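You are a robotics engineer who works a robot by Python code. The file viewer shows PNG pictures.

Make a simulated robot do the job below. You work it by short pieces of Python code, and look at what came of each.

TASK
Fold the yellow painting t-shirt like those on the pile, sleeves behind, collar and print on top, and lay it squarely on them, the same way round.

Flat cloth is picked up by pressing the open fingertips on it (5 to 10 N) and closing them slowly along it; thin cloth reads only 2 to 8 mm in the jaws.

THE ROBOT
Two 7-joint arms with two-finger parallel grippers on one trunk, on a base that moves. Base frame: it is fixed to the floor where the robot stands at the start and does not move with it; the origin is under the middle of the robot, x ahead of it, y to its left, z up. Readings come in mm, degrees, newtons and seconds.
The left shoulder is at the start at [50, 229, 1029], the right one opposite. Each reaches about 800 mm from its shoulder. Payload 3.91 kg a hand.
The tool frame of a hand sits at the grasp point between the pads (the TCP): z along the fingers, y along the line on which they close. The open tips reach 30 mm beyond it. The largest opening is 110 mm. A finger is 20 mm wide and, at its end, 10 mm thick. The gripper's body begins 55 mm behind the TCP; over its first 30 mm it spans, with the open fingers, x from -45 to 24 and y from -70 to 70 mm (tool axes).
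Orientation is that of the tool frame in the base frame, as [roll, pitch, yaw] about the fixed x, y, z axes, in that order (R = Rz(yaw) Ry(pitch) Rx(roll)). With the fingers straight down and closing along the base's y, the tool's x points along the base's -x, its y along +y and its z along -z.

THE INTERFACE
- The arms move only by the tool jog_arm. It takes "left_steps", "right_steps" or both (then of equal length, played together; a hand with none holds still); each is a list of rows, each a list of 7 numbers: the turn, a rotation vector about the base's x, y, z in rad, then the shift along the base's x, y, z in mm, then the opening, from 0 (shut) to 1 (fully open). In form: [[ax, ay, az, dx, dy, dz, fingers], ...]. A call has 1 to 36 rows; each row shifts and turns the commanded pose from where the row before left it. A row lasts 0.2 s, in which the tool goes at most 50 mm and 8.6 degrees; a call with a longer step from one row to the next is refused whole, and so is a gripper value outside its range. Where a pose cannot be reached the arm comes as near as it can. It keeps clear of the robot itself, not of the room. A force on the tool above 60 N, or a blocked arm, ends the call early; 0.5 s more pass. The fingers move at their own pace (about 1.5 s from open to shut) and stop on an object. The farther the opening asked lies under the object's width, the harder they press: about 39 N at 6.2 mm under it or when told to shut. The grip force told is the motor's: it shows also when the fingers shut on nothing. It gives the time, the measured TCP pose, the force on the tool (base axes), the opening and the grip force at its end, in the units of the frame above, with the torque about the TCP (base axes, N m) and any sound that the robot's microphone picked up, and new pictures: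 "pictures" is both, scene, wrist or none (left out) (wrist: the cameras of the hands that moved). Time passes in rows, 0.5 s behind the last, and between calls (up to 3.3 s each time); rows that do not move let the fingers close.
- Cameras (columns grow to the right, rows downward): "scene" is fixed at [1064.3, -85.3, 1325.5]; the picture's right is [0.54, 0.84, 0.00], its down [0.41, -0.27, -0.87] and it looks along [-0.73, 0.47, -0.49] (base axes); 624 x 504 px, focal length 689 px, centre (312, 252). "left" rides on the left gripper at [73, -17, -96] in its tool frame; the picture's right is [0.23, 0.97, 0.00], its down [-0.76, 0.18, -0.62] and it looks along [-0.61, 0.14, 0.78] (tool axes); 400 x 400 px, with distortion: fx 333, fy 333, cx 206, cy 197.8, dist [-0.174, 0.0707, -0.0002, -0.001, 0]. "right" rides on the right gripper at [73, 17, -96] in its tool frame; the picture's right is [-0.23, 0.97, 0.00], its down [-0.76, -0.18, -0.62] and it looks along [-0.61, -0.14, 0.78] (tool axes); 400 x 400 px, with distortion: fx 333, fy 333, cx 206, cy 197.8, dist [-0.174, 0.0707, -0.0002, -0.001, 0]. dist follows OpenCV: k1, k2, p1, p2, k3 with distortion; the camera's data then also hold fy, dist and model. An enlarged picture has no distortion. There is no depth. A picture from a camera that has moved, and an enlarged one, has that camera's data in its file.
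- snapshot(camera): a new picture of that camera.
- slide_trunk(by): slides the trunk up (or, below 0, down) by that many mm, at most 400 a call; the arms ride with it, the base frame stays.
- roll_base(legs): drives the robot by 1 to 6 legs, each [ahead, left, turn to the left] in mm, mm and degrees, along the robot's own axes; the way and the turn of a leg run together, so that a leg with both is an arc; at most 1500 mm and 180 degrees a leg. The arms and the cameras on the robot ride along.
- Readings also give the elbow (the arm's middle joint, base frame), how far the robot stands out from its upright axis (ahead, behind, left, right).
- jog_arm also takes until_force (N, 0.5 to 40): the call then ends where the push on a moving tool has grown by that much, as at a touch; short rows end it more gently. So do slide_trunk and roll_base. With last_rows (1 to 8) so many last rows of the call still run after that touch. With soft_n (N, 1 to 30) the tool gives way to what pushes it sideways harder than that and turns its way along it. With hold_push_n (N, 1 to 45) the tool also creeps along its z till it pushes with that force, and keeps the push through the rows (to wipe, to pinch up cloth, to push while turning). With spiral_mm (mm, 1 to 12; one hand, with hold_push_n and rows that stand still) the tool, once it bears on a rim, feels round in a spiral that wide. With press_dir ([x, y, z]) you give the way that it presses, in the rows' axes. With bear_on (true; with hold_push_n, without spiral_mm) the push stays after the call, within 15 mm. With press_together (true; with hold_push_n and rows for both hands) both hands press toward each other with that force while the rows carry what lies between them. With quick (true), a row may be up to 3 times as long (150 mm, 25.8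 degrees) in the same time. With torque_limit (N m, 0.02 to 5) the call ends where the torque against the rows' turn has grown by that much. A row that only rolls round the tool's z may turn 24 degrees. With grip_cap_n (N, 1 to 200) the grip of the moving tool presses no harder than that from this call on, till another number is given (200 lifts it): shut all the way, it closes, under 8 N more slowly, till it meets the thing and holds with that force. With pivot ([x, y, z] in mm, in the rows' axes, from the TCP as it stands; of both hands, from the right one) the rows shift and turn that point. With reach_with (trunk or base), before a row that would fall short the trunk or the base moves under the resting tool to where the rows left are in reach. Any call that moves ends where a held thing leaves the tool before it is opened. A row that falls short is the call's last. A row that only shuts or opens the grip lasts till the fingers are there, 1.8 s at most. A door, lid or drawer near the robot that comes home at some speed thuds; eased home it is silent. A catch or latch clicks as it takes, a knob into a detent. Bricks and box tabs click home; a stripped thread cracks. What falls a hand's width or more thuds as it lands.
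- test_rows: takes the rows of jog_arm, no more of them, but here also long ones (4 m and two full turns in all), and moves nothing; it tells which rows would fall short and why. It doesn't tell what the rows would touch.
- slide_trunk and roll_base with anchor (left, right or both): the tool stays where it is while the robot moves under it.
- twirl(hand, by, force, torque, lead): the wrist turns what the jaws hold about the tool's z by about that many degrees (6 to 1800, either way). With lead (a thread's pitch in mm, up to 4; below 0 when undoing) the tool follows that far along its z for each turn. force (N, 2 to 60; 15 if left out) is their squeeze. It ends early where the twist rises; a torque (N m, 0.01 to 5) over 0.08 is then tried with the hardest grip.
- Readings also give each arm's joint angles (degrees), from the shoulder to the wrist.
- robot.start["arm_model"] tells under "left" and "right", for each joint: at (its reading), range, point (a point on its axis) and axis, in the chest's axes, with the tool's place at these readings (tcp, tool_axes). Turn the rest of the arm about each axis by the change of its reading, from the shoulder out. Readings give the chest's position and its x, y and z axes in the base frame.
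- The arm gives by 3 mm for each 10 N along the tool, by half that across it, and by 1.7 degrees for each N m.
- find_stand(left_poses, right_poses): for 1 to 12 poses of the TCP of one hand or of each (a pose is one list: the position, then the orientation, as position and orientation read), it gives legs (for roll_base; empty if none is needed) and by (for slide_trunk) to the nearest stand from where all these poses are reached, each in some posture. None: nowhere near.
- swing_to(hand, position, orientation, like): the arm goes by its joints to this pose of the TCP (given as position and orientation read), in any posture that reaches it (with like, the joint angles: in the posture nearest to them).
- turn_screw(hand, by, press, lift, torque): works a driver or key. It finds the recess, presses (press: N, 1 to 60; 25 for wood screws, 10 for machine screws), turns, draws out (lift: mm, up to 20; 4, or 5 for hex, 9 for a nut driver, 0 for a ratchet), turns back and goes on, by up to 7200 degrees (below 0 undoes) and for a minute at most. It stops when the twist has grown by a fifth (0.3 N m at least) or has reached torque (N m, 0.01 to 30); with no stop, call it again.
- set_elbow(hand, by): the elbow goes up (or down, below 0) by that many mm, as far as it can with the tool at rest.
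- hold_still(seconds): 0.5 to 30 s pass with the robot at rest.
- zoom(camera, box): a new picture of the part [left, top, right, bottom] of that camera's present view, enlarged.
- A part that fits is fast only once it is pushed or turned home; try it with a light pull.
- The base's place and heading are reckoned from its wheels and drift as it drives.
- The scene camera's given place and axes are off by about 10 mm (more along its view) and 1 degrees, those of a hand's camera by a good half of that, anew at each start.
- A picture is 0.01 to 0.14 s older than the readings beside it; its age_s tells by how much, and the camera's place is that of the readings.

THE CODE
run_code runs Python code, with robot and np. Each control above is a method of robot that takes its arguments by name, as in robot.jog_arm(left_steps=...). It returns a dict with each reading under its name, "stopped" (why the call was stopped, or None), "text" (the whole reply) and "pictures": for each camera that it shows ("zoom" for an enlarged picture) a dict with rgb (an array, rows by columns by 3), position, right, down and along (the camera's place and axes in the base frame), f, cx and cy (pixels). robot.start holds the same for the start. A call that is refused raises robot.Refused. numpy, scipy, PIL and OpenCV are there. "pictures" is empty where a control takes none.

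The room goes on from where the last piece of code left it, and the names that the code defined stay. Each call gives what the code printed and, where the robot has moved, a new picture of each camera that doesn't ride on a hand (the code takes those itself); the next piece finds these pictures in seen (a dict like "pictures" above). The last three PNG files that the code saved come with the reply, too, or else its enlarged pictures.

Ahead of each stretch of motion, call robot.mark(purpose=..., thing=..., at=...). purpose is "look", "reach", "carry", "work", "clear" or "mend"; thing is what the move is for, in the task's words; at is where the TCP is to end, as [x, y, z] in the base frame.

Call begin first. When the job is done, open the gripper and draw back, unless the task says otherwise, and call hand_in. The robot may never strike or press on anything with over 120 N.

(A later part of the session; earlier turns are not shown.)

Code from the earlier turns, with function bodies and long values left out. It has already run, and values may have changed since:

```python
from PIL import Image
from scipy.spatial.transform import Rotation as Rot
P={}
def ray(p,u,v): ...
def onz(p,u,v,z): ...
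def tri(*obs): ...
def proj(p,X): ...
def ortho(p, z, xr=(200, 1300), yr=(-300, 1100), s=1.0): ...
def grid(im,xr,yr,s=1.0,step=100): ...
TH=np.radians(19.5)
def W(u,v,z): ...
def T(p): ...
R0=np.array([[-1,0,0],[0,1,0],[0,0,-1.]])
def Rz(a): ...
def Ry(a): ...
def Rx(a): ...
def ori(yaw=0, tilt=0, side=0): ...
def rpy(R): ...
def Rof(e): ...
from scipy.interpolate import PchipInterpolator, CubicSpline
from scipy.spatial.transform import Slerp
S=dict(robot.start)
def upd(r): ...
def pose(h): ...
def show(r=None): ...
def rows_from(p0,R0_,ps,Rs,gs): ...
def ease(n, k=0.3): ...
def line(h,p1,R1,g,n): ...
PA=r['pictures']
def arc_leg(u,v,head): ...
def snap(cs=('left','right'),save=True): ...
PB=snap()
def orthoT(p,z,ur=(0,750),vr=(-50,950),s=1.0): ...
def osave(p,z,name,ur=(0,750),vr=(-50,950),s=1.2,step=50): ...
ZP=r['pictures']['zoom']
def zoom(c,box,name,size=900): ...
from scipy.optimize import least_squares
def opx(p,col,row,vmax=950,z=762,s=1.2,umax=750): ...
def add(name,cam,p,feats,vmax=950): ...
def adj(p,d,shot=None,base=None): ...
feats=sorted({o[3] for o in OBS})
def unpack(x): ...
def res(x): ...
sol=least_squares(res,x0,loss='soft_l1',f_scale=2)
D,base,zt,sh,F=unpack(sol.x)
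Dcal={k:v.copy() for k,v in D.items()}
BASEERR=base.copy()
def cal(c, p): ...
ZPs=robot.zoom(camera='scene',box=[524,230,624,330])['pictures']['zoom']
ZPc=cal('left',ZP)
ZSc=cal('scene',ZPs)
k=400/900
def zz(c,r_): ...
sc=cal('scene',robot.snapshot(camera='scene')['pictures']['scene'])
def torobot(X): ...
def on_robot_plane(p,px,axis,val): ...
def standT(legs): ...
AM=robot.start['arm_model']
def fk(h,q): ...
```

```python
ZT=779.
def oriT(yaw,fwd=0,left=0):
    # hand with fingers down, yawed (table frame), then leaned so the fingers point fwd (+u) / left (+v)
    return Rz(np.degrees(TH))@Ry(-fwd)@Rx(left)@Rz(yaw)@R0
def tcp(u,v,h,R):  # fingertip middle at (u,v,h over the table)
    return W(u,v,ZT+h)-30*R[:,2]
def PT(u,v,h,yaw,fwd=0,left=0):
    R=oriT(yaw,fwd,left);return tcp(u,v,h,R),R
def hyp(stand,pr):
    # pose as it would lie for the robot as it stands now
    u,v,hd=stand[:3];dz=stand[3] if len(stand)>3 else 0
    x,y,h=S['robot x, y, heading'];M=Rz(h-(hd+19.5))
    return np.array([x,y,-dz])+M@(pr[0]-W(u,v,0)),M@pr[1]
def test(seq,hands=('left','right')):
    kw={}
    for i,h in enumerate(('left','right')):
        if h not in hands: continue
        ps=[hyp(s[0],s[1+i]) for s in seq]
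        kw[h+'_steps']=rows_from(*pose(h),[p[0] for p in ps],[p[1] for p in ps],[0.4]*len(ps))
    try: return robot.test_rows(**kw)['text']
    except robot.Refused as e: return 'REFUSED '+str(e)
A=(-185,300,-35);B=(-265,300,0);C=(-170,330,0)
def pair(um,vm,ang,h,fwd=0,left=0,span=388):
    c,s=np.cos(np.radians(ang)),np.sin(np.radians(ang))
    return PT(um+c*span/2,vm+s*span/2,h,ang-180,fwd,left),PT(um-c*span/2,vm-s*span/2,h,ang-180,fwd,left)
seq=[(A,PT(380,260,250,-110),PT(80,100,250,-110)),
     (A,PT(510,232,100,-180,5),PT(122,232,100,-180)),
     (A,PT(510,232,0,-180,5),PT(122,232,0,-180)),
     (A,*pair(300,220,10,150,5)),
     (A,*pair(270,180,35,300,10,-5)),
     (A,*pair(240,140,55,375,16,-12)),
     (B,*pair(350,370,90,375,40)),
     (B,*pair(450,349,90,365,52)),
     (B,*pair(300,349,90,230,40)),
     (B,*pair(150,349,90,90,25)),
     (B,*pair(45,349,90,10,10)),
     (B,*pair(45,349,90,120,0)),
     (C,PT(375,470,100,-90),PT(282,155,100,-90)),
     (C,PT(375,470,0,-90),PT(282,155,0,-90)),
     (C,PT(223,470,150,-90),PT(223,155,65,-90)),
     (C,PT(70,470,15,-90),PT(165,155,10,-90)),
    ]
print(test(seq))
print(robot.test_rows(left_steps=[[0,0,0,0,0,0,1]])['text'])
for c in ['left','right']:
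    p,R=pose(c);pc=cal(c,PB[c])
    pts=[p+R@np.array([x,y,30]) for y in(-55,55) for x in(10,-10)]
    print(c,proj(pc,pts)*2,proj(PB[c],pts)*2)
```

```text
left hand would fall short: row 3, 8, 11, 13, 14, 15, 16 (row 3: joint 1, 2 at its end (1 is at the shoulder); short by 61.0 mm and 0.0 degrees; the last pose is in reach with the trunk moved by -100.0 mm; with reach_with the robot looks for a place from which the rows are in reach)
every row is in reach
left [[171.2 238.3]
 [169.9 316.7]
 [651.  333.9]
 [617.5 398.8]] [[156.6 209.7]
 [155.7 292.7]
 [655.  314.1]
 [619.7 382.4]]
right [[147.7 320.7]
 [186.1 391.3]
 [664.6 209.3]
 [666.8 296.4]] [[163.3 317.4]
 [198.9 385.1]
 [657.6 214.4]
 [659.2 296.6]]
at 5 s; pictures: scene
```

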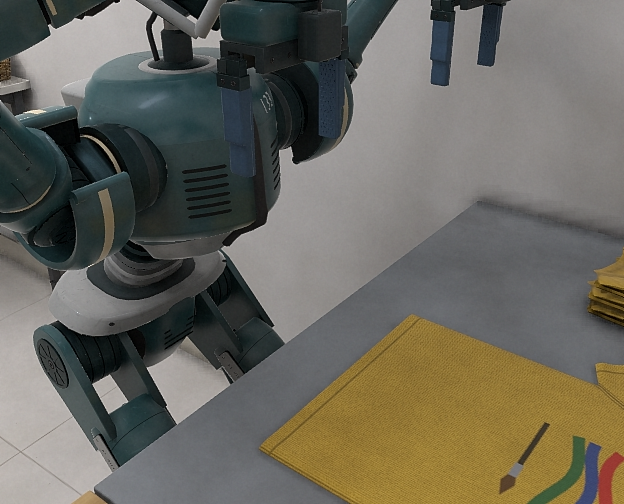

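```python
tiles=[];FZ={}
for c,boxes in [('left',[[50,105,120,175],[305,155,375,225]]),('right',[[50,145,120,215],[330,90,400,160]])]:
    row=[]
    for i,b in enumerate(boxes):
        p=robot.zoom(camera=c,box=b)['pictures']['zoom'];FZ[c,i]=p
        row.append(np.clip(p['rgb'].astype(float)*1.8,0,255).astype(np.uint8))
    tiles.append(np.hstack(row))
Image.fromarray(np.vstack(tiles)).save('z0.png')
def ik(h,p,R,q0,elb=None,wE=0.02):
    rg=np.array(AM[h]['range'])
    def f(q):
        a,Ra,pts,_=fk(h,q)
        o=list(a-p)+list(Rot.from_matrix(Ra@R.T).as_rotvec()*300)
        if elb is not None: o+=list(wE*(pts[3]-elb))
        return np.array(o+list(1e-3*(q-q0)))
    s=least_squares(f,np.clip(q0,rg[:,0]+2.1,rg[:,1]-2.1),bounds=(rg[:,0]+2,rg[:,1]-2),max_nfev=60)
    return s.x,np.linalg.norm(s.fun[:6])
def chest(stand,pr):
    u,v,hd=stand[:3];dz=stand[3] if len(stand)>3 else 0
    M=Rz(-(hd+19.5));return M@(pr[0]-W(u,v,1029.2+dz)),M@pr[1]
for q0 in [np.array([110,20,-90,60,-45,90,0.]),np.array([110,20,-90,60,135,-90,0.])]:
  print('start',q0);q=q0
  for s in seq:
    p,R=chest(s[0],s[1]);q,e=ik('left',p,R,q,np.array([150,600,250.]))
    print(q.round(),round(e,1),fk('left',q)[2][3].round())
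print('right');q=np.array(S['right_joint angles'])
for s in seq:
    p,R=chest(s[0],s[2]);q,e=ik('right',p,R,q,np.array([150,-600,250.]))
    print(q.round(),round(e,1),fk('right',q)[2][3].round())
```

```text
start [110.  20. -90.  60. -45.  90.   0.]
[ 140.   41. -127.   80.  -55.   96.  134.] 0.1 [217. 421. 178.]
[ 116.   33. -132.   57.  -61.   78.   49.] 0.2 [298. 384. 104.]
[ 106.   33. -134.   58.  -62.   67.   51.] 0.2 [311. 385.  62.]
[ 124.   37. -133.   64.  -61.   82.   61.] 0.1 [271. 402. 133.]
[ 145.   45. -128.   76.  -62.   94.   91.] 0.1 [193. 435. 183.]
[ 155.   51. -117.   89.  -62.  100.  122.] 0.0 [147. 458. 187.]
[ 141.   36. -119.   72.  -74.   72.  121.] 0.1 [222. 398. 196.]
[ 131.   27. -119.   59.  -80.   55.  121.] 0.2 [272. 355. 177.]
[ 143.   45. -132.  105.  -89.   56.  146.] 0.1 [197. 439. 175.]
[ 146.   55. -145.  134.  -97.   58.  162.] 0.0 [167. 478. 145.]
[ 134.   61. -145.  142.  -98.   63.  165.] 11.3 [175. 496.  98.]
[ 157.   55. -145.  134.  -62.   74.  147.] 0.0 [137. 478. 165.]
[ 117.   22. -123.   75.  -59.   77.  133.] 0.2 [316. 327. 126.]
[ 108.   21. -126.   77.  -65.   67.  135.] 0.2 [335. 325.  80.]
[ 136.   35. -122.  112.  -56.   76.  152.] 0.1 [241. 392. 182.]
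[ 146.   14. -145.  142.  -59.   34.  170.] 26.2 [232. 292. 244.]
start [110.  20. -90.  60. 135. -90.   0.]
[ 140.   41. -127.   80.  125.  -96.  -46.] 0.1 [217. 421. 178.]
[ 116.   33. -132.   57.  119.  -78. -131.] 0.2 [298. 384. 104.]
[ 106.   33. -134.   58.  118.  -67. -129.] 0.2 [311. 385.  62.]
[ 124.   37. -133.   64.  119.  -82. -119.] 0.1 [271. 402. 133.]
[ 145.   45. -128.   76.  118.  -94.  -89.] 0.1 [193. 435. 183.]
[ 155.   51. -117.   89.  118. -100.  -58.] 0.0 [147. 458. 187.]
[ 141.   36. -118.   72.  106.  -72.  -59.] 0.1 [222. 398. 196.]
[ 131.   27. -119.   59.  100.  -55.  -59.] 0.2 [272. 355. 177.]
[ 143.   45. -132.  105.   91.  -56.  -34.] 0.1 [197. 439. 175.]
[ 146.   55. -145.  134.   83.  -58.  -18.] 0.0 [167. 478. 145.]
[ 134.   61. -145.  142.   82.  -63.  -15.] 11.3 [175. 496.  99.]
[ 157.   55. -145.  134.  118.  -74.  -33.] 0.0 [137. 477. 165.]
[ 117.   22. -123.   75.  121.  -77.  -47.] 0.2 [316. 327. 126.]
[ 108.   21. -126.   77.  115.  -67.  -45.] 0.2 [335. 325.  80.]
[ 136.   35. -122.  112.  124.  -76.  -28.] 0.1 [242. 392. 182.]
[ 125.   33. -128.  142.   99.  -58.    6.] 22.2 [278. 382. 145.]
right
[ 142.   17. -105.  101.  -41.   84.  -30.] 0.1 [ 242. -299.  234.]
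[ 129.  -10. -108.   98.  -51.   65.   58.] 0.2 [ 288. -157.  186.]
[ 115.  -14. -114.   99.  -67.   58.   66.] 0.2 [ 322. -138.  120.]
[ 135.    2. -106.  106.  -52.   66.   46.] 0.2 [ 272. -220.  217.]
[ 144.   18. -103.   96.  -49.   87.    3.] 0.1 [ 229. -307.  241.]
[ 146.   22. -103.   84.  -58.   96.  -29.] 0.1 [ 220. -326.  241.]
[ 136.   20. -111.   69.  -77.   75.  -44.] 0.2 [ 260. -319.  210.]
[ 128.   16. -115.   56.  -85.   59.  -49.] 0.2 [ 293. -299.  181.]
[ 136.   33. -121.  103.  -92.   62.  -21.] 0.1 [ 246. -385.  184.]
[ 134.   38. -128.  131.  -96.   61.    1.] 0.1 [ 243. -406.  167.]
[ 125.   36. -131.  142.  -98.   58.   10.] 0.2 [ 270. -399.  138.]
[ 141.   40. -124.  131.  -59.   69.  -16.] 0.1 [ 216. -415.  185.]
[ 129.   35. -128.  103.  -62.   72.  -37.] 0.1 [ 263. -394.  154.]
[ 117.   34. -132.  104.  -72.   61.  -33.] 0.1 [ 293. -388.  110.]
[ 131.   39. -132.  118.  -67.   65.  -27.] 0.1 [ 249. -412.  153.]
[ 127.   40. -136.  131.  -80.   58.  -14.] 0.1 [ 254. -419.  136.]
at 5 s; pictures: z0.png
```

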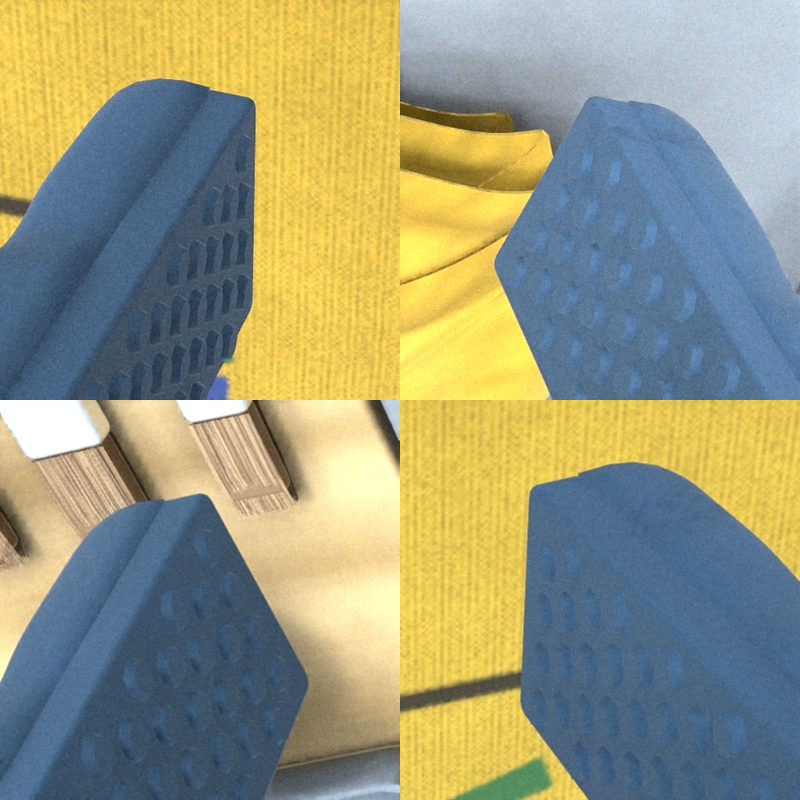

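```python
FING=[('left',0,(255,97),(10,-55)),('left',0,(253,310),(-10,-55)),('left',1,(192,96),(10,55)),('left',1,(94,262),(-10,55)),
      ('right',0,(206,93),(10,-55)),('right',0,(309,285),(-10,-55)),('right',1,(130,86),(10,55)),('right',1,(120,307),(-10,55))]
POSE_B={h:pose(h) for h in('left','right')}
POSE_0={h:(np.array(robot.start[h+'_position']),Rof(robot.start[h+'_orientation'])) for h in('left','right')}
SF=[('0','left',-60,(250.5,114.5)),('0','left',60,(327,100)),('0','right',60,(126,198)),('B','right',-60,(242,176)),('B','right',60,(330,137)),('B','left',-60,(440,85)),('B','left',60,(486,65))]
def res2(x):
    out=list(res(x[:-3]));D,base,zt,sh,F=unpack(x[:-3]);g=x[-3:]
    for c,i,px,(a,b) in FING:
        p,R=POSE_B[c];X=p+R@np.array([a*(1+g[0]/10),b*(1+g[1]/55),30+g[2]])
        out+=list((proj(adj(FZ[c,i],D[c]),X)[0]-px)/5)
    out+=list(g/np.array([1,1,1]))
    for t,h,y,px in SF:
        p,R=(POSE_0 if t=='0' else POSE_B)[h];X=p+R@np.array([0,y,30.])
        if t=='B': c0=np.array([198.3,247.9,0]);X=c0+Rz(base[2])@(X-c0)+np.array([base[0],base[1],0])
        out+=list((proj(adj(P['scene'],D['scene']),X)[0]-px)/3)
    return np.array(out)
sol2=least_squares(res2,np.concatenate([sol.x,[0,0,0]]),loss='soft_l1',f_scale=2)
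D,base,zt,sh,F=unpack(sol2.x[:-3])
print('cost',sol2.cost,'zt',zt,'base',base,'finger',sol2.x[-3:]);print(D);print(sh);print(sol2.fun[-33:])
Dcal={k:v.copy() for k,v in D.items()};BASEERR=base.copy()
def now(X):
    c0=np.array([198.3,247.9,0]);return c0+Rz(-BASEERR[2])@(X-c0-np.array([BASEERR[0],BASEERR[1],0]))
for f in feats: print(f,T(now(F[f])),end='; ')
print()
A=(-185,300,-35)
p,R=chest(A,PT(505,232,130,-180,5));qg,e=ik('left',p,R,np.array([116,33,-132,57,119,-78,-131.]),np.array([150,600,250.]));print(qg,e)
q0=np.array(S['left_joint angles'])
for s in np.linspace(0,1,9):
    p,R,pts,_=fk('left',q0+(qg-q0)*s);M=Rz(A[2]+19.5);c=W(A[0],A[1],1029)
    print(round(s,2),'tcp',T(M@p+c),'z',R[:,2],'elbow',T(M@pts[3]+c))
```

```text
cost 29.470874344668662 zt 785.9323082906894 base [-4.3 -2.8 -0.5] finger [-0.2  1.3 -0.2]
{'left': array([-6.1, -4.5, -5.3,  0.3, -0.2,  0.3]), 'right': array([-4.5,  1. ,  8.2,  0.6, -0.5,  0.4]), 'scene': array([  5.6, -11.1,  -5.5,   0.7,  -0.3,   0.5])}
{'0L': array([ 0.1, -0.7,  0.5, -0. , -0.1,  0.1]), '0R': array([ 1.4,  0.2, -0.6, -0.1,  0. ,  0.1]), 'AL': array([-1.5, -0.7, -0.2,  0.1,  0.1, -0.2]), 'AR': array([ 0.2,  0.9, -0.2,  0.1,  0.1, -0. ]), 'BL': array([-1.2, -1. ,  0.5, -0.1,  0.1, -0.1]), 'BR': array([-0.6, -0.1, -0. , -0.1,  0. , -0. ])}
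[ 0.1  0.7 -0.1 -0.2 -0.1 -0.6  0.   0.1 -0.3 -0.2  0.1 -0.5 -0.1  0.1
  0.1  0.6 -0.2  1.3 -0.2  0.1  0.4 -0.4  0.3 -0.4 -0.7  0.2 -0.4 -0.6
 -0.3 -0.   0.2 -0.4  0.2]
bend [337.6 377.7 786. ]; bfer [338.2 299.9 785.7]; btip [338.8 248.9 785.7]; colL [547.8 369.4 786.1]; colR [549.7 261.2 785.9]; e1 [ 88.2 -35.  787.5]; grL [373.9 378.1 786. ]; grR [372.2 252.2 785.8]; hemL [ 98.6 478.  785.7]; hemR [101.  147.6 785.9]; pitL [361.  481.7 785. ]; pitR [361.6 147.8 786. ]; redL [418.4 377.7 786.3]; redR [432.  251.9 785.9]; seamL [113.7 478.  785.6]; seamR [115.9 147.5 785.9]; slowL [344.8 517.3 786.7]; slowR [348.1 111.  785.9]; stipL [433.9 574.  785.9]; stipR [436.6  56.  785.9]; x1 [222.  -36.5 791.9]; x2 [222.3 -85.7 791.9]; x3 [ 222.3 -134.3  792.4]; xtab [ -2.    5.4 776.8]; y1 [252.2 -36.1 793.6]; y3 [ 253.1 -132.9  794.1]; 
[ 118.4   32.7 -130.7   56.5  119.2  -81.3 -130.9] 0.18049920611069487
0.0 tcp [ 201.8  261.  1149.5] z [ 0. -0. -1.] elbow [ 168.   550.6 1264.5]
0.12 tcp [ 293.2  360.6 1168.3] z [ 0.2 -0.2 -1. ] elbow [ 143.7  638.8 1228.3]
0.25 tcp [ 357.9  455.6 1130.8] z [ 0.3 -0.4 -0.9] elbow [ 136.2  697.3 1161.4]
0.38 tcp [ 403.4  493.8 1047.3] z [ 0.3 -0.6 -0.8] elbow [ 152.5  716.  1085. ]
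0.5 tcp [432.2 458.  956.7] z [ 0.3 -0.7 -0.7] elbow [ 190.   694.3 1023.6]
0.62 tcp [442.3 374.6 892.1] z [ 0.1 -0.7 -0.7] elbow [236.8 641.2 996.8]
0.75 tcp [442.5 289.9 863.2] z [-0.  -0.6 -0.8] elbow [ 276.3  571.9 1012.8]
0.88 tcp [457.4 238.8 872.1] z [-0.  -0.4 -0.9] elbow [ 292.5  502.6 1067.3]
1.0 tcp [502.3 232.1 938.7] z [ 0.1  0.  -1. ] elbow [ 275.   446.  1145.5]
at 5 s; pictures: none, as the robot has not moved
```

```python
ZT=781.
A=(-185,295,-35)
leg=arc_leg(A[0],A[1],19.5+A[2]);print(leg)
robot.mark(purpose='reach',thing='yellow painting t-shirt',at=list(W(510,226,812)))
r=upd(robot.roll_base(legs=[leg]));show(r)
PC=snap()
```

```text
[45.387674632308126, -31.81651315914766, -35.4]
stopped: None t 7.5
left T [ 202.2  247.6 1149.9] rpy [-179.9    0.1  163.4] F [-0.1, 0.1, 0.1] w 109.9 g 0.1 elbowT [ 173.5  538.1 1265.1] q [-19.8, 141.7, 58.4, 99.2, 142.7, -101.3, 50.6]
right T [   2.2  -27.8 1150.1] rpy [-180.     0.3  163.6] F [0.1, 0.1, 0.3] w 109.9 g 0.0 elbowT [-248.3 -153.9 1233. ] q [142.2, 37.1, -96.8, 97.8, -44.7, 108.0, -114.5]
base [244.8, 218.7, -16.5] [-184.3  295.1    0. ] chest [245.5, 217.1, 1029.4] out [390.0, 300.0, 480.0, 460.0]
at 8 s; pictures: scene, left.png, right.png
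```

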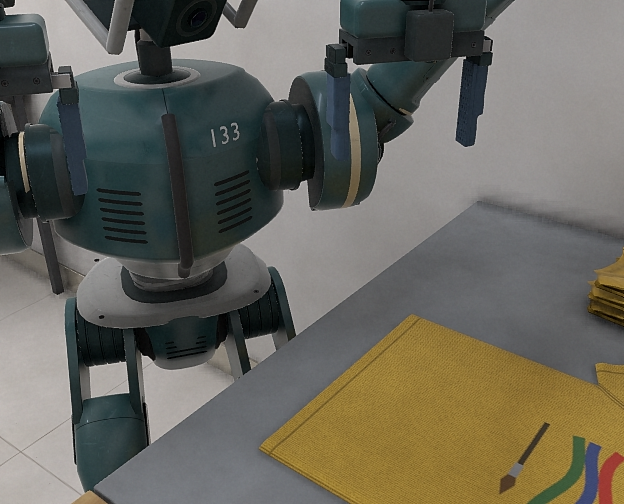

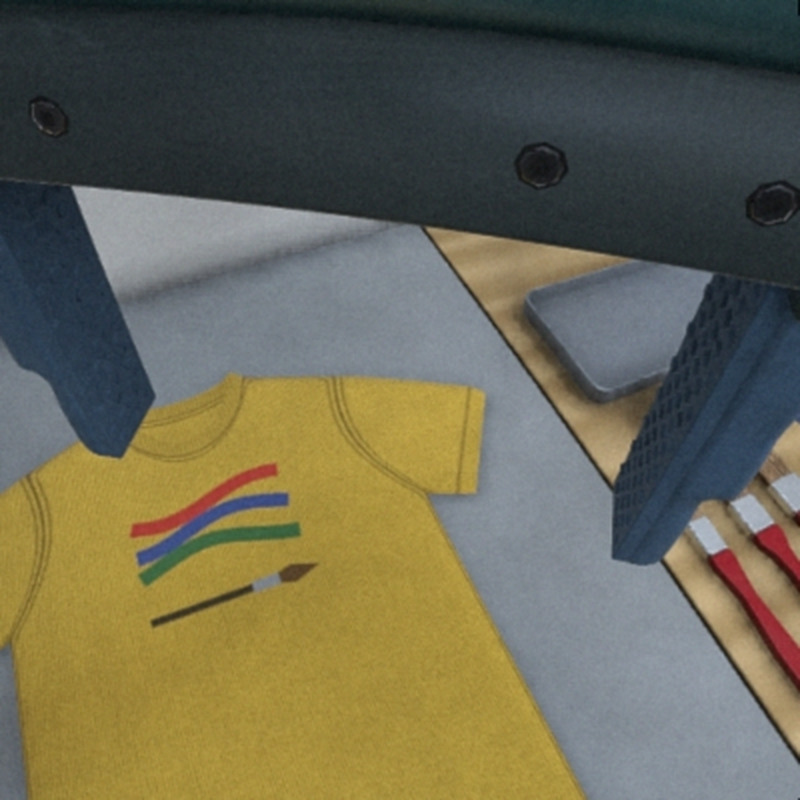

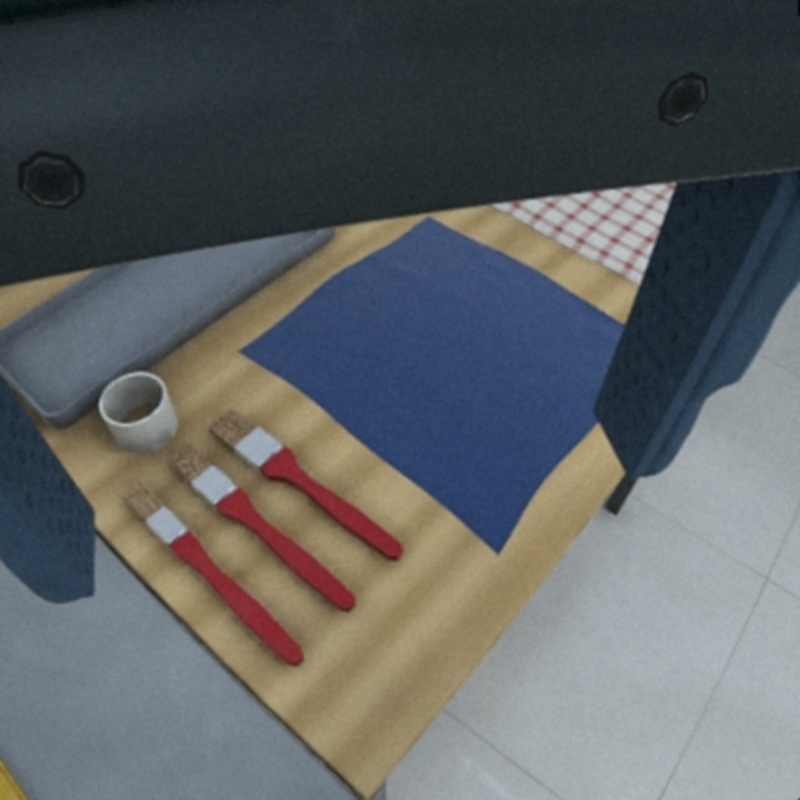

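```python
osave(cal('left',PC['left']),786,'a.png',ur=(100,750),vr=(0,650),s=1.5)
def stand_now():
    x,y,h=S['robot x, y, heading'];t=T([x,y,0]);return (t[0],t[1],h-19.5,S['chest position'][2]-1029.2)
tg=PT(470,228,210,-180,8)
p,R=chest(stand_now(),tg);qg,e=ik('left',p,R,qg,np.array([150,600,250.]));print(qg,e)
robot.mark(purpose='reach',thing='yellow painting t-shirt',at=list(tg[0]))
try:
    r=upd(robot.swing_to(hand='left',position=list(map(float,tg[0])),orientation=rpy(tg[1]),like=list(map(float,qg))));show(r)
except robot.Refused as e: print('refused',e)
```

```text
[ 129.9   36.2 -128.7   66.6  116.6  -87.7 -123.9] 0.12700494166856657
stopped: None t 13.3
left T [ 465.8  227.4 1021.1] rpy [179.9  -7.8  19.4] F [0.1, -0.2, 0.0] w 109.9 g 0.1 elbowT [ 266.1  470.  1173. ] q [126.7, 38.3, -121.6, 66.5, 111.8, -91.0, -122.8]
right T [   2.2  -28.  1150.1] rpy [-180.     0.3  163.6] F [-0.2, -0.1, 0.3] w 109.9 g 0.1 elbowT [-249.4 -153.4 1233. ] q [142.4, 37.1, -97.1, 97.7, -44.6, 108.0, -114.6]
base [244.9, 218.6, -16.5] [-184.2  295.     0. ] chest [245.6, 217.0, 1029.1] out [620.0, 300.0, 480.0, 460.0]
at 13 s; pictures: scene, a.png
```

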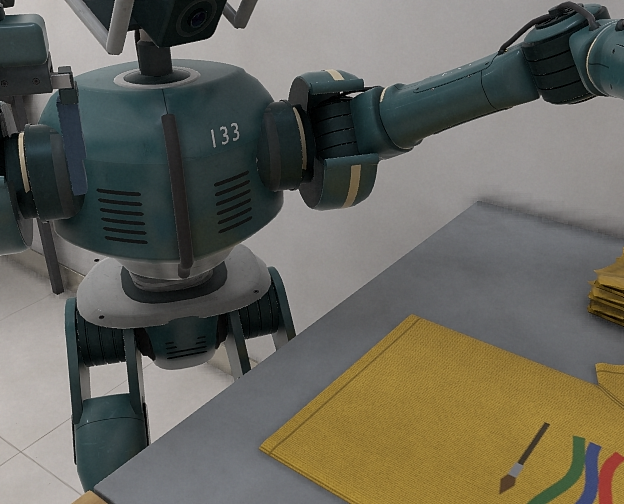

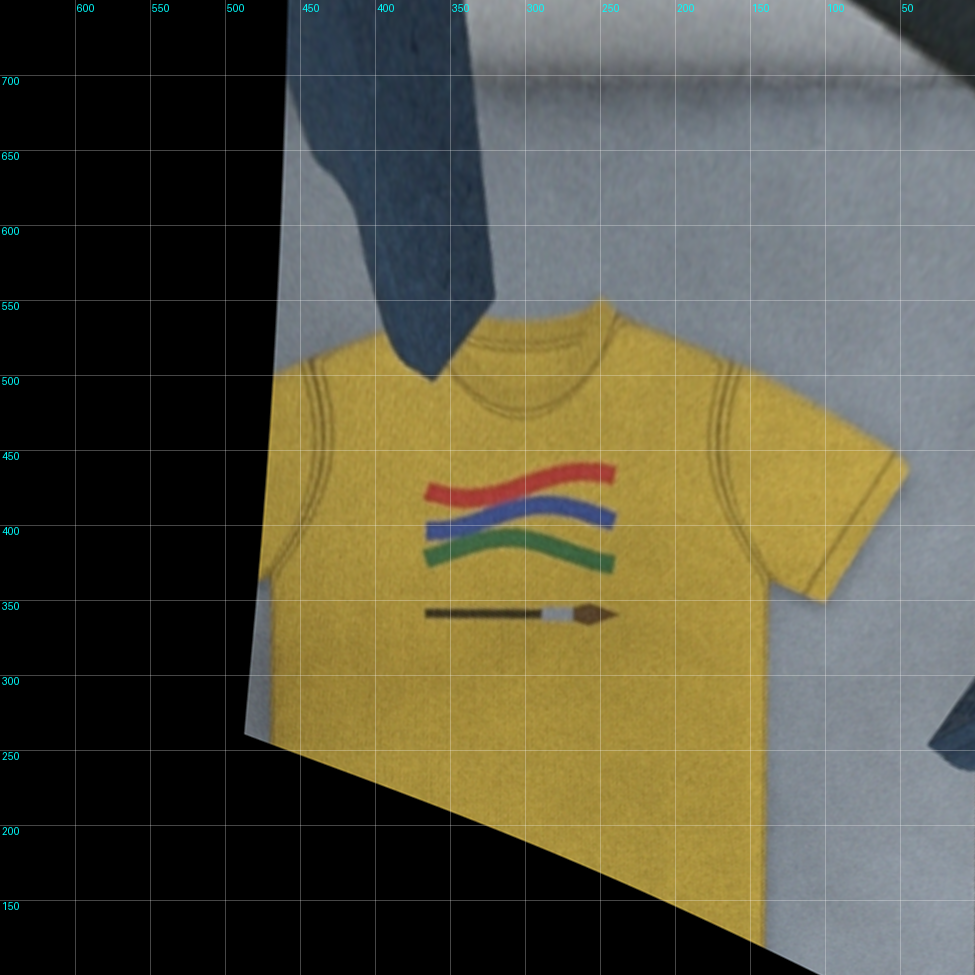

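```python
from scipy.spatial.transform import RotationSpline
def path(h,way,n,g,k=0.3,ts=None):
    """smooth path from the present pose through way=[(p,R),...]; g: scalar, (from,to) or list"""
    p0,Ra=pose(h);ps=np.array([p0]+[w[0] for w in way]);Rs=Rot.from_matrix([Ra]+[w[1] for w in way])
    if ts is None:
        d=np.linalg.norm(np.diff(ps,axis=0),axis=1)+1e-3+150*(Rs[1:]*Rs[:-1].inv()).magnitude();ts=np.concatenate([[0],np.cumsum(d)])
    ts=np.array(ts,float)/ts[-1];s=np.clip(ease(n,k),0,1)
    if len(way)==1: Pp=p0+np.outer(s,ps[1]-p0)
    else: Pp=PchipInterpolator(ts,ps)(s)
    Q=Slerp(ts,Rs)(s).as_matrix()
    gs=[g]*n if np.isscalar(g) else (list(np.linspace(g[0],g[1],n+1)[1:]) if len(g)==2 else g)
    rows=rows_from(p0,Ra,Pp,Q,gs);a=np.array(rows)
    m=(np.linalg.norm(a[:,3:6],axis=1).max(),np.degrees(np.linalg.norm(a[:,:3],axis=1).max()))
    if m[0]>49.5 or m[1]>8.5: print('TOO FAST',h,m)
    return rows
def go(L=None,Rr=None,pics='wrist',check=True,**kw):
    a={}
    if L is not None:a['left_steps']=L
    if Rr is not None:a['right_steps']=Rr
    if check:
        t=robot.test_rows(**a)['text']
        if 'every row' not in t: print('NOT RUN:',t);return None
    if pics: kw['pictures']=pics
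    r=upd(robot.jog_arm(**a,**kw));show(r)
    extra=[l for l in r['text'].split('\n') if not any(l.startswith(s) for s in('left_','right_','time','trunk','robot x','stands','chest'))]
    if extra: print(extra)
    return r
def savew(r):
    for c,p in r['pictures'].items():
        if c!='scene': Image.fromarray(p['rgb']).resize((800,800),Image.LANCZOS).save(c+'.png')
G50=50/110
L=path('left',[PT(508,214,70,-180,5)],26,[G50]*26)
Rr=path('right',[PT(75,110,250,-110),PT(122,215,70,-180)],26,[G50]*26)
robot.mark(purpose='reach',thing='yellow painting t-shirt',at=list(W(508,214,812)))
r=go(L,Rr)
if r:
    PD=r['pictures']
    osave(cal('left',PD['left']),786,'a.png',ur=(330,600),vr=(80,380),s=3,step=20)
    osave(cal('right',PD['right']),786,'b.png',ur=(-40,230),vr=(80,380),s=3,step=20)
```

```text
stopped: None t 18.9
left T [504.5 214.  879.4] rpy [-179.9   -5.2   19.8] F [0.0, 0.0, 0.2] w 49.7 g 0.1 elbowT [ 292.   438.6 1107.1] q [109.7, 36.0, -122.9, 59.0, 110.3, -78.0, -126.4]
right T [122.2 215.  880.3] rpy [-179.9    0.1   19.5] F [0.3, 0.3, 0.6] w 50.0 g 0.1 elbowT [ -54.8   42.6 1241.9] q [138.4, -16.0, -119.1, 99.4, -37.3, 52.1, 46.9]
base [244.9, 218.6, -16.5] [-184.2  295.     0. ] chest [245.7, 217.0, 1029.4] out [670.0, 300.0, 470.0, 300.0]
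["left joints allow a turn about the tool's z of: [40.0, -300.0]", "right joints allow a turn about the tool's z of: [50.0, -240.0]"]
at 19 s; pictures: scene, a.png, b.png
```

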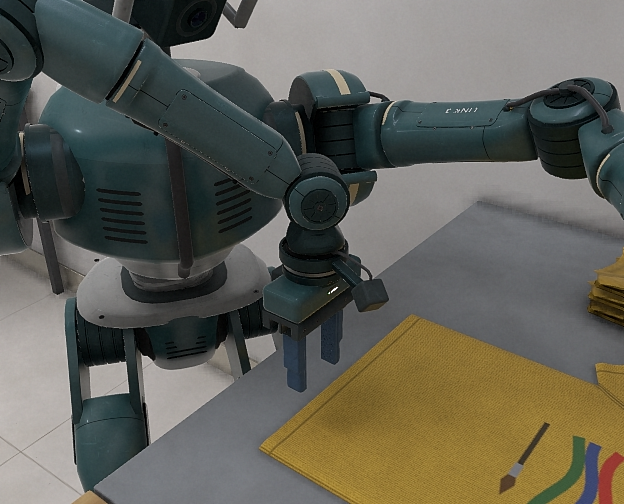

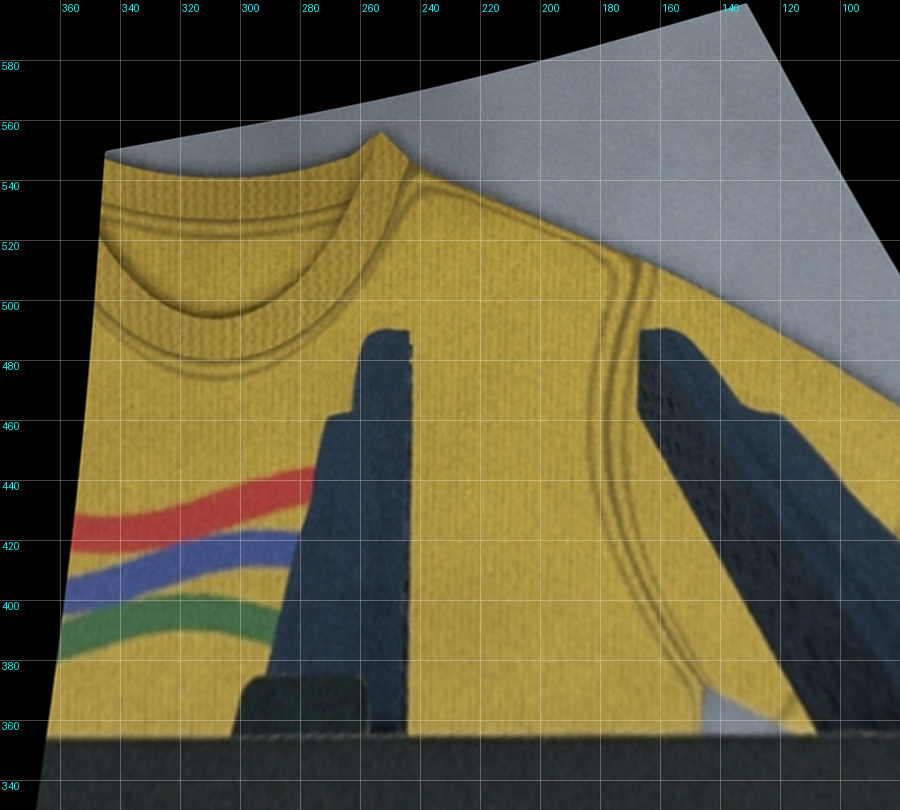

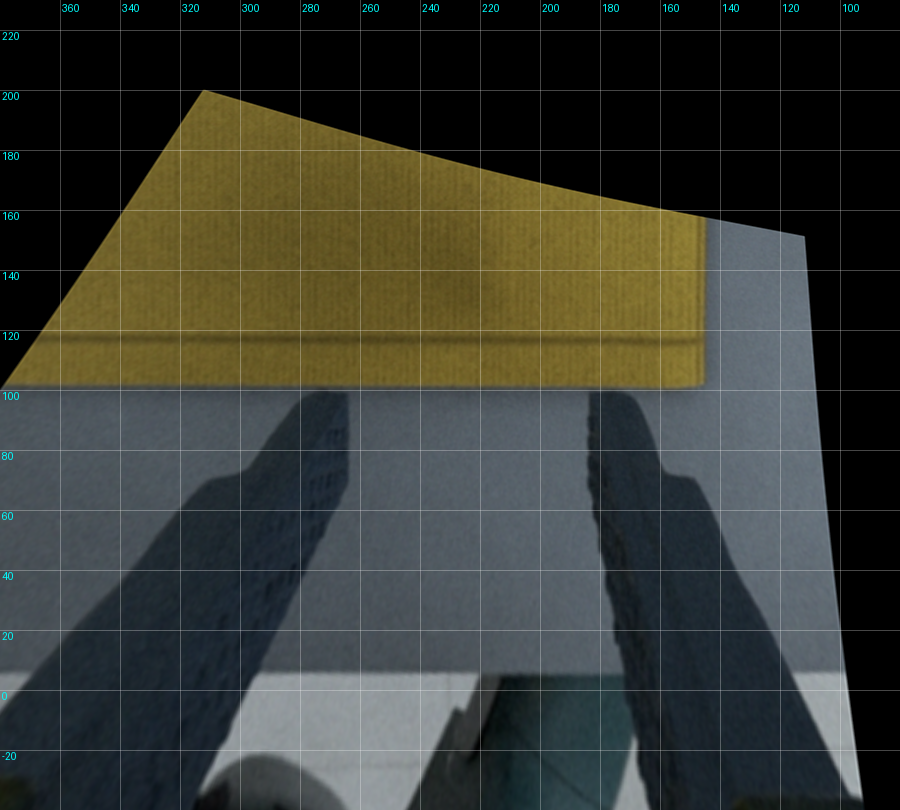

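```python
L=path('left',[PT(510,219,15,-180,3)],6,G50);Rr=path('right',[PT(119,222,15,-180)],6,G50)
robot.mark(purpose='reach',thing='yellow painting t-shirt',at=list(W(510,219,812)))
r=go(L,Rr,pics=None)
def still(n,g): return [[0,0,0,0,0,0,float(x)] for x in (np.full(n,g) if np.isscalar(g) else g)]
def tips(h): p,R=pose(h);return T(p+30*R[:,2])-[0,0,ZT]
if r:
    robot.mark(purpose='work',thing='yellow painting t-shirt',at=list(W(510,219,812)))
    r=go(still(6,G50),still(6,G50),check=False,hold_push_n=7,press_dir=[0,0,-1]);savew(r)
    print(tips('left'),tips('right'))
```

```text
stopped: None t 20.6
left T [508.9 218.2 826.6] rpy [-179.9   -3.    19.4] F [0.1, 0.1, 0.2] w 49.7 g 0.1 elbowT [ 297.   431.5 1080.1] q [103.4, 35.5, -122.9, 55.8, 111.1, -74.5, -129.2]
right T [118.4 222.  826. ] rpy [179.7  -0.2  19.6] F [-0.4, 0.4, 0.2] w 50.0 g 0.1 elbowT [ -23.3   30.7 1200. ] q [127.8, -17.8, -119.1, 100.3, -51.9, 50.1, 57.7]
base [244.9, 218.6, -16.5] [-184.2  295.     0. ] chest [245.6, 217.0, 1029.6] out [670.0, 300.0, 460.0, 300.0]
["left joints allow a turn about the tool's z of: [40.0, -300.0]", "right joints allow a turn about the tool's z of: [20.0, -240.0]"]
stopped: None t 22.3
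left T [508.3 218.5 814.3] rpy [-179.7   -3.1   19.4] F [-0.8, 0.7, 6.3] w 49.7 g 0.2 elbowT [ 297.6  430.1 1073. ] q [101.8, 35.4, -122.5, 55.5, 110.5, -73.4, -129.1]
right T [118.2 221.9 813.2] rpy [179.8  -0.2  19.6] F [0.5, -0.2, 2.6] w 50.0 g 0.1 elbowT [ -17.7   33.9 1193.2] q [126.6, -19.0, -120.6, 100.1, -52.8, 48.4, 58.3]
base [244.9, 218.6, -16.5] [-184.2  295.     0. ] chest [245.1, 216.9, 1029.8] out [670.0, 300.0, 460.0, 300.0]
["left joints allow a turn about the tool's z of: [40.0, -300.0]", "right joints allow a turn about the tool's z of: [10.0, -240.0]"]
[509.9 218.6   3.3] [118.3 221.8   2.2]
at 22 s; pictures: scene, right.png, left.png
```

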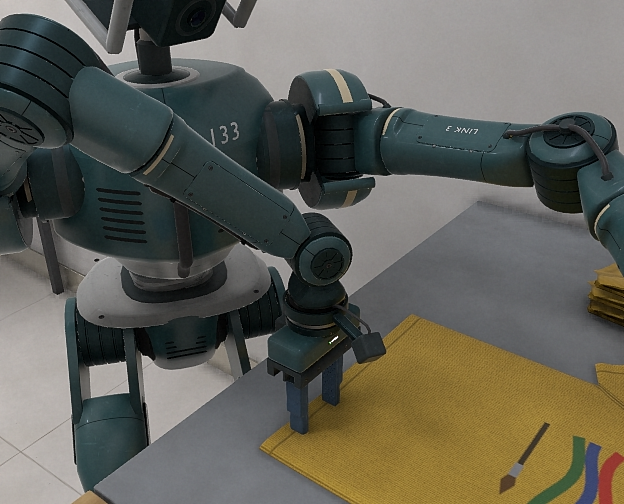

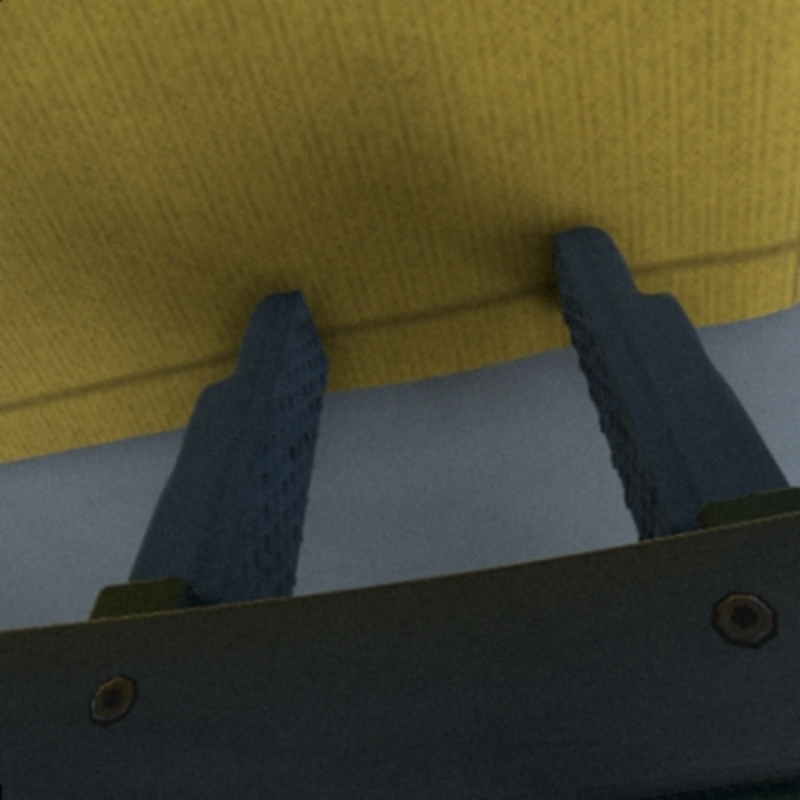

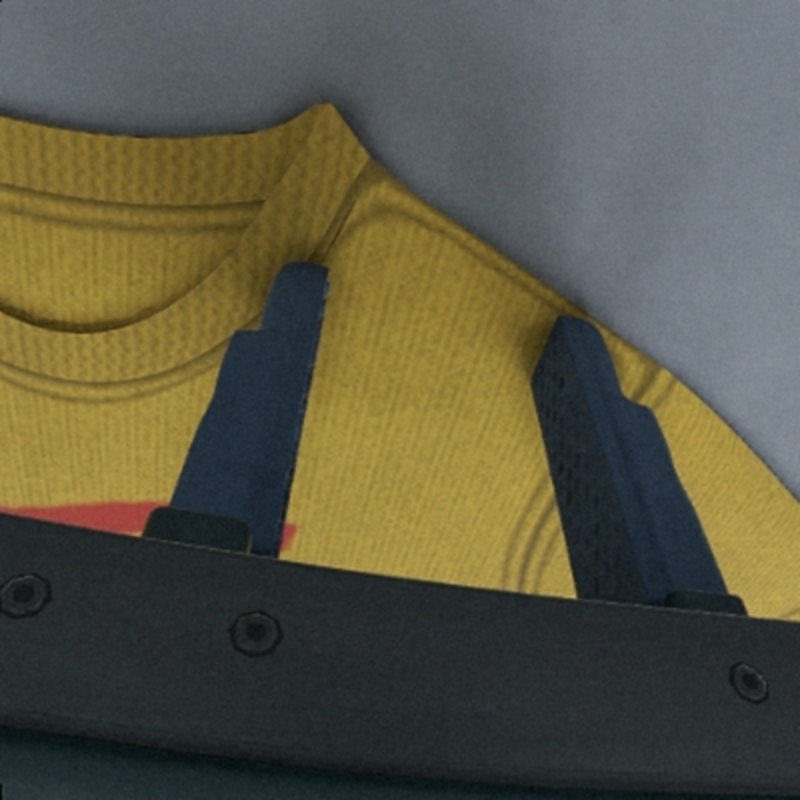

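```python
gs=[G50]*4+[w/110 for w in(45,40,35,30,25,20,14)]+[0,0,0]
r=go(still(0,gs),still(0,gs),check=False,hold_push_n=7,press_dir=[0,0,-1]);savew(r)
print(tips('left'),tips('right'))
_=zoom('scene',[240,350,400,480],'z0.png')
```

```text
stopped: None t 35.6
left T [508.4 218.2 814.2] rpy [179.9  -3.   19.2] F [-1.8, 0.0, 7.5] w 4.5 g 8.8 elbowT [ 298.4  432.4 1070. ] q [101.2, 35.7, -121.2, 55.3, 109.8, -73.7, -129.4]
right T [118.9 221.7 812.7] rpy [-180.    -0.5   19.4] F [0.4, -0.1, 7.1] w 4.5 g 11.5 elbowT [ -18.    32.9 1193. ] q [126.5, -18.9, -120.7, 100.0, -53.0, 48.1, 58.5]
base [244.8, 218.6, -16.5] [-184.3  295.     0. ] chest [244.7, 216.6, 1029.8] out [670.0, 300.0, 460.0, 300.0]
["left joints allow a turn about the tool's z of: [40.0, -300.0]", "right joints allow a turn about the tool's z of: [10.0, -240.0]"]
[510.  218.1   3.2] [119.2 221.7   1.7]
at 36 s; pictures: scene, right.png, left.png, z0.png
```

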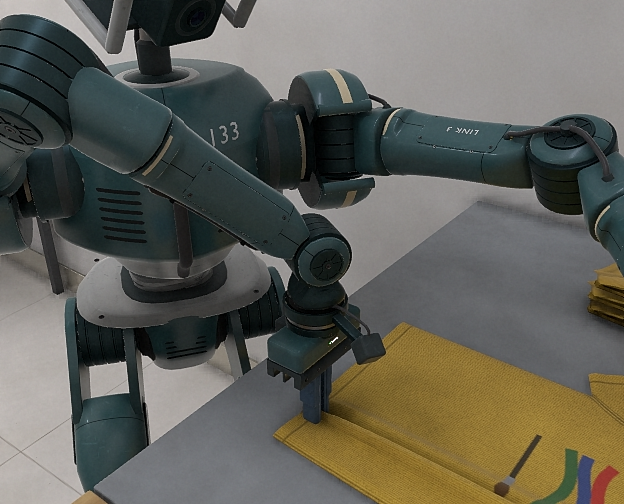

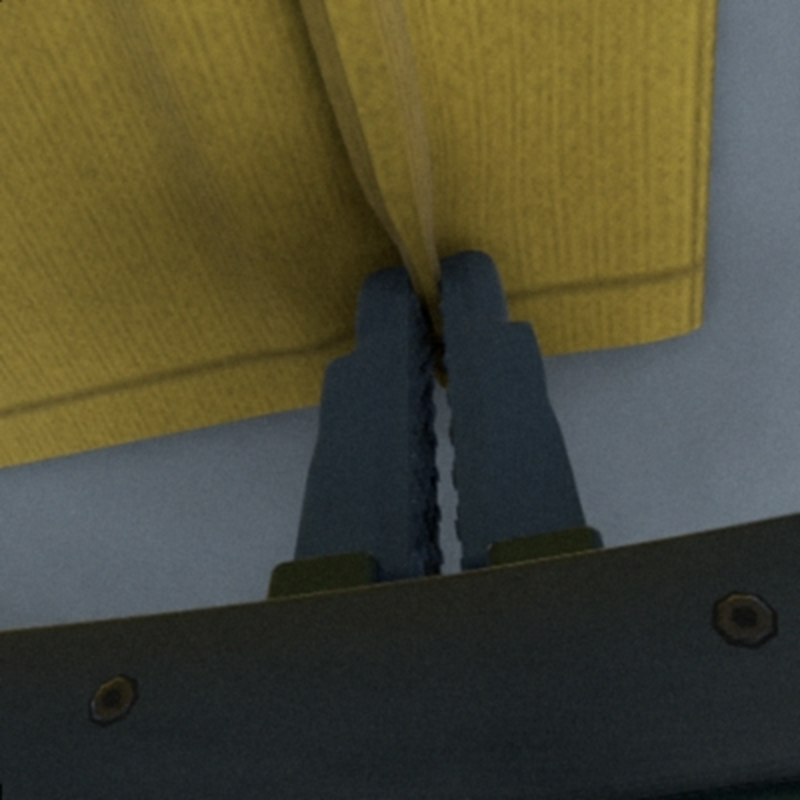

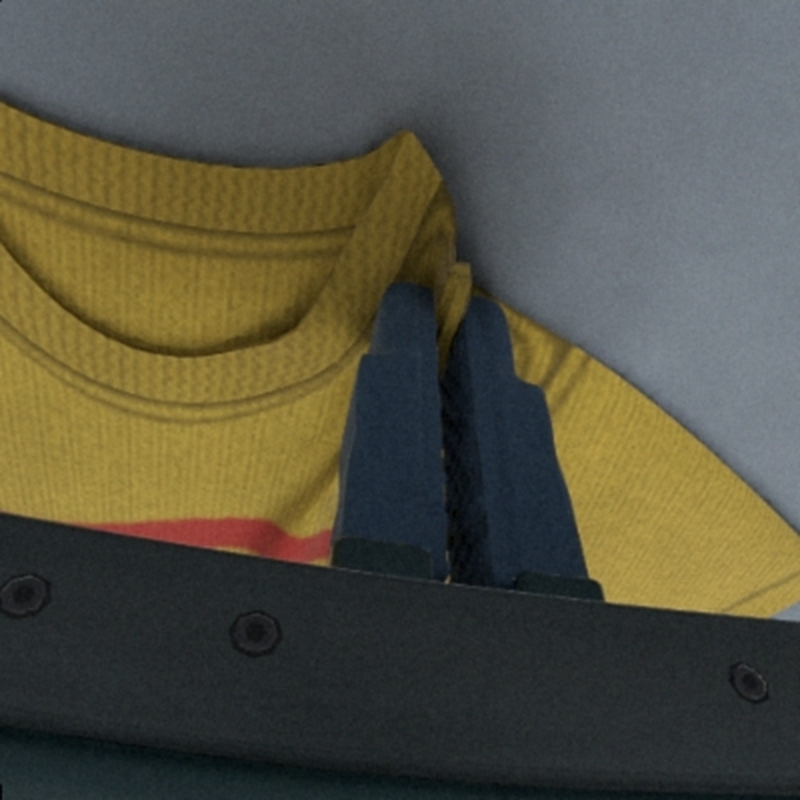

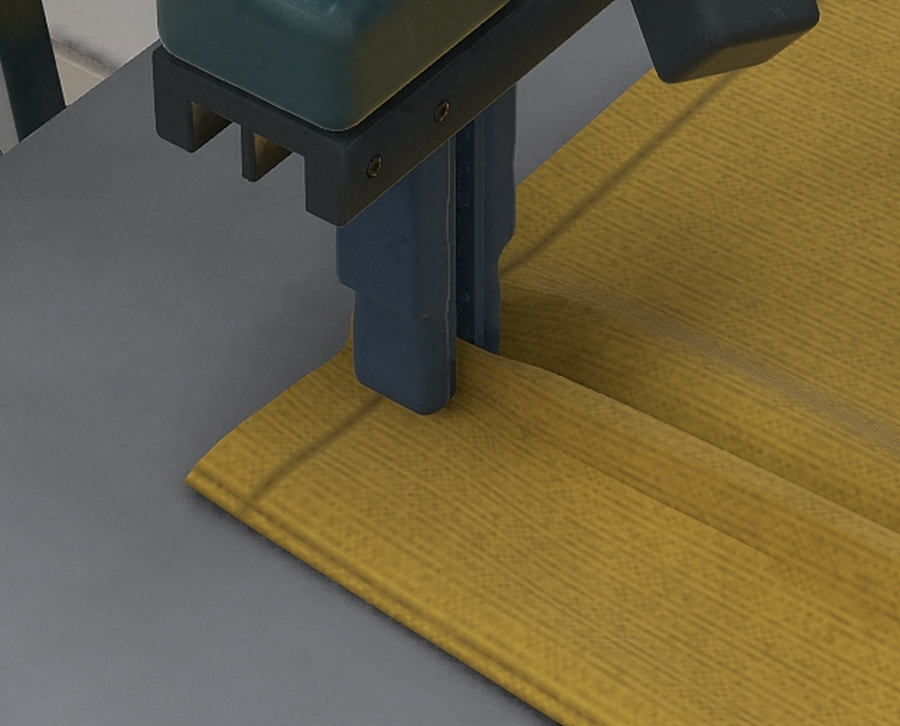

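```python
SPAN=392
def pair(um,vm,ang,h,tau=0,fwdL=0,span=None):
    span=span or SPAN;c,s=np.cos(np.radians(ang)),np.sin(np.radians(ang));out=[]
    for sg,f in((1,fwdL),(-1,0)):
        R=Rz(np.degrees(TH)+ang)@Rx(-tau)@Ry(-f)@Rz(-180)@R0
        out.append((tcp(um+sg*c*span/2,vm+sg*s*span/2,h,R),R))
    return out
def pairpath(keys,n,g=0,k=0.3,ts=None,fn=None):
    fn=fn or pair
    keys=np.array(keys,float)
    if ts is None:
        ps=[fn(*q) for q in keys];d=[max(np.linalg.norm(a[i][0]-b[i][0]) for i in(0,1))+1e-3 for a,b in zip(ps[:-1],ps[1:])];ts=np.concatenate([[0],np.cumsum(d)])
    s=np.clip(ease(n,k),0,1);K=PchipInterpolator(np.array(ts)/ts[-1],keys)(s);ps=[fn(*q) for q in K];out=[]
    gs=[g]*n if np.isscalar(g) else g
    p00=fn(*keys[0])
    for i,h in enumerate(('left','right')):
        p0,Ra=pose(h);dp=p0-p00[i][0];dr=Rot.from_matrix(Ra@p00[i][1].T).as_rotvec()
        w=np.clip(1-s*2,0,1)  # blend the start's offset out
        rows=rows_from(p0,Ra,[q[i][0]+dp*a for q,a in zip(ps,w)],[Rot.from_rotvec(dr*a).as_matrix()@q[i][1] for q,a in zip(ps,w)],gs);a=np.array(rows)
        m=(np.linalg.norm(a[:,3:6],axis=1).max(),np.degrees(np.linalg.norm(a[:,:3],axis=1).max()))
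        print(h,'max step',np.round(m,1),'start off',dp);out.append(rows)
    return out
B=(-285,300,0);C=(-215,310,0);A=stand_now()
seq=[(A,*pair(305,225,3,120,0,3)),(A,*pair(285,200,20,260,6)),(A,*pair(237,75,54,350,20)),
     (B,*pair(330,320,90,350,40)),(B,*pair(425,300,90,345,52)),(B,*pair(290,300,90,220,42)),(B,*pair(160,300,90,90,28)),(B,*pair(65,300,90,14,15)),(B,*pair(50,300,90,120,0)),
     (C,PT(365,410,100,-90),PT(285,105,100,-90)),(C,PT(365,410,0,-90),PT(285,105,0,-90)),(C,PT(223,410,140,-90),PT(223,105,65,-90)),(C,PT(95,410,20,-90),PT(175,105,12,-90))]
print(test(seq))
L,Rr=pairpath([(314.6,220,-0.5,2,0,3),(305,225,3,130,0,3)],10)
robot.mark(purpose='work',thing='yellow painting t-shirt',at=list(pair(237,75,54,350,20)[0][0]))
r=go(L,Rr);savew(r)
_=zoom('scene',[200,200,624,504],'z0.png')
```

```text
every row is in reach
left max step [16.4  0.4] start off [-0.6 -0.3  1.2]
right max step [16.4  0.4] start off [ 0.3  0.1 -0.3]
stopped: None t 38.1
left T [499.  235.7 936.4] rpy [180.   -2.8  22.4] F [-0.7, -0.2, -0.5] w 4.5 g 8.8 elbowT [ 287.2  457.3 1125. ] q [114.2, 38.8, -119.0, 58.9, 110.4, -87.2, -125.9]
right T [108.8 214.4 938.6] rpy [-179.8    0.4   22.5] F [0.8, 0.4, 0.0] w 4.5 g 11.0 elbowT [ -61.1  -10.2 1233.2] q [132.7, -6.8, -105.8, 100.0, -47.7, 67.1, 52.6]
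base [244.9, 218.6, -16.5] [-184.2  295.     0. ] chest [245.7, 217.1, 1030.0] out [650.0, 300.0, 480.0, 300.0]
["left joints allow a turn about the tool's z of: [40.0, -300.0]", "right joints allow a turn about the tool's z of: [130.0, -240.0]"]
at 38 s; pictures: scene, right.png, left.png, z0.png
```

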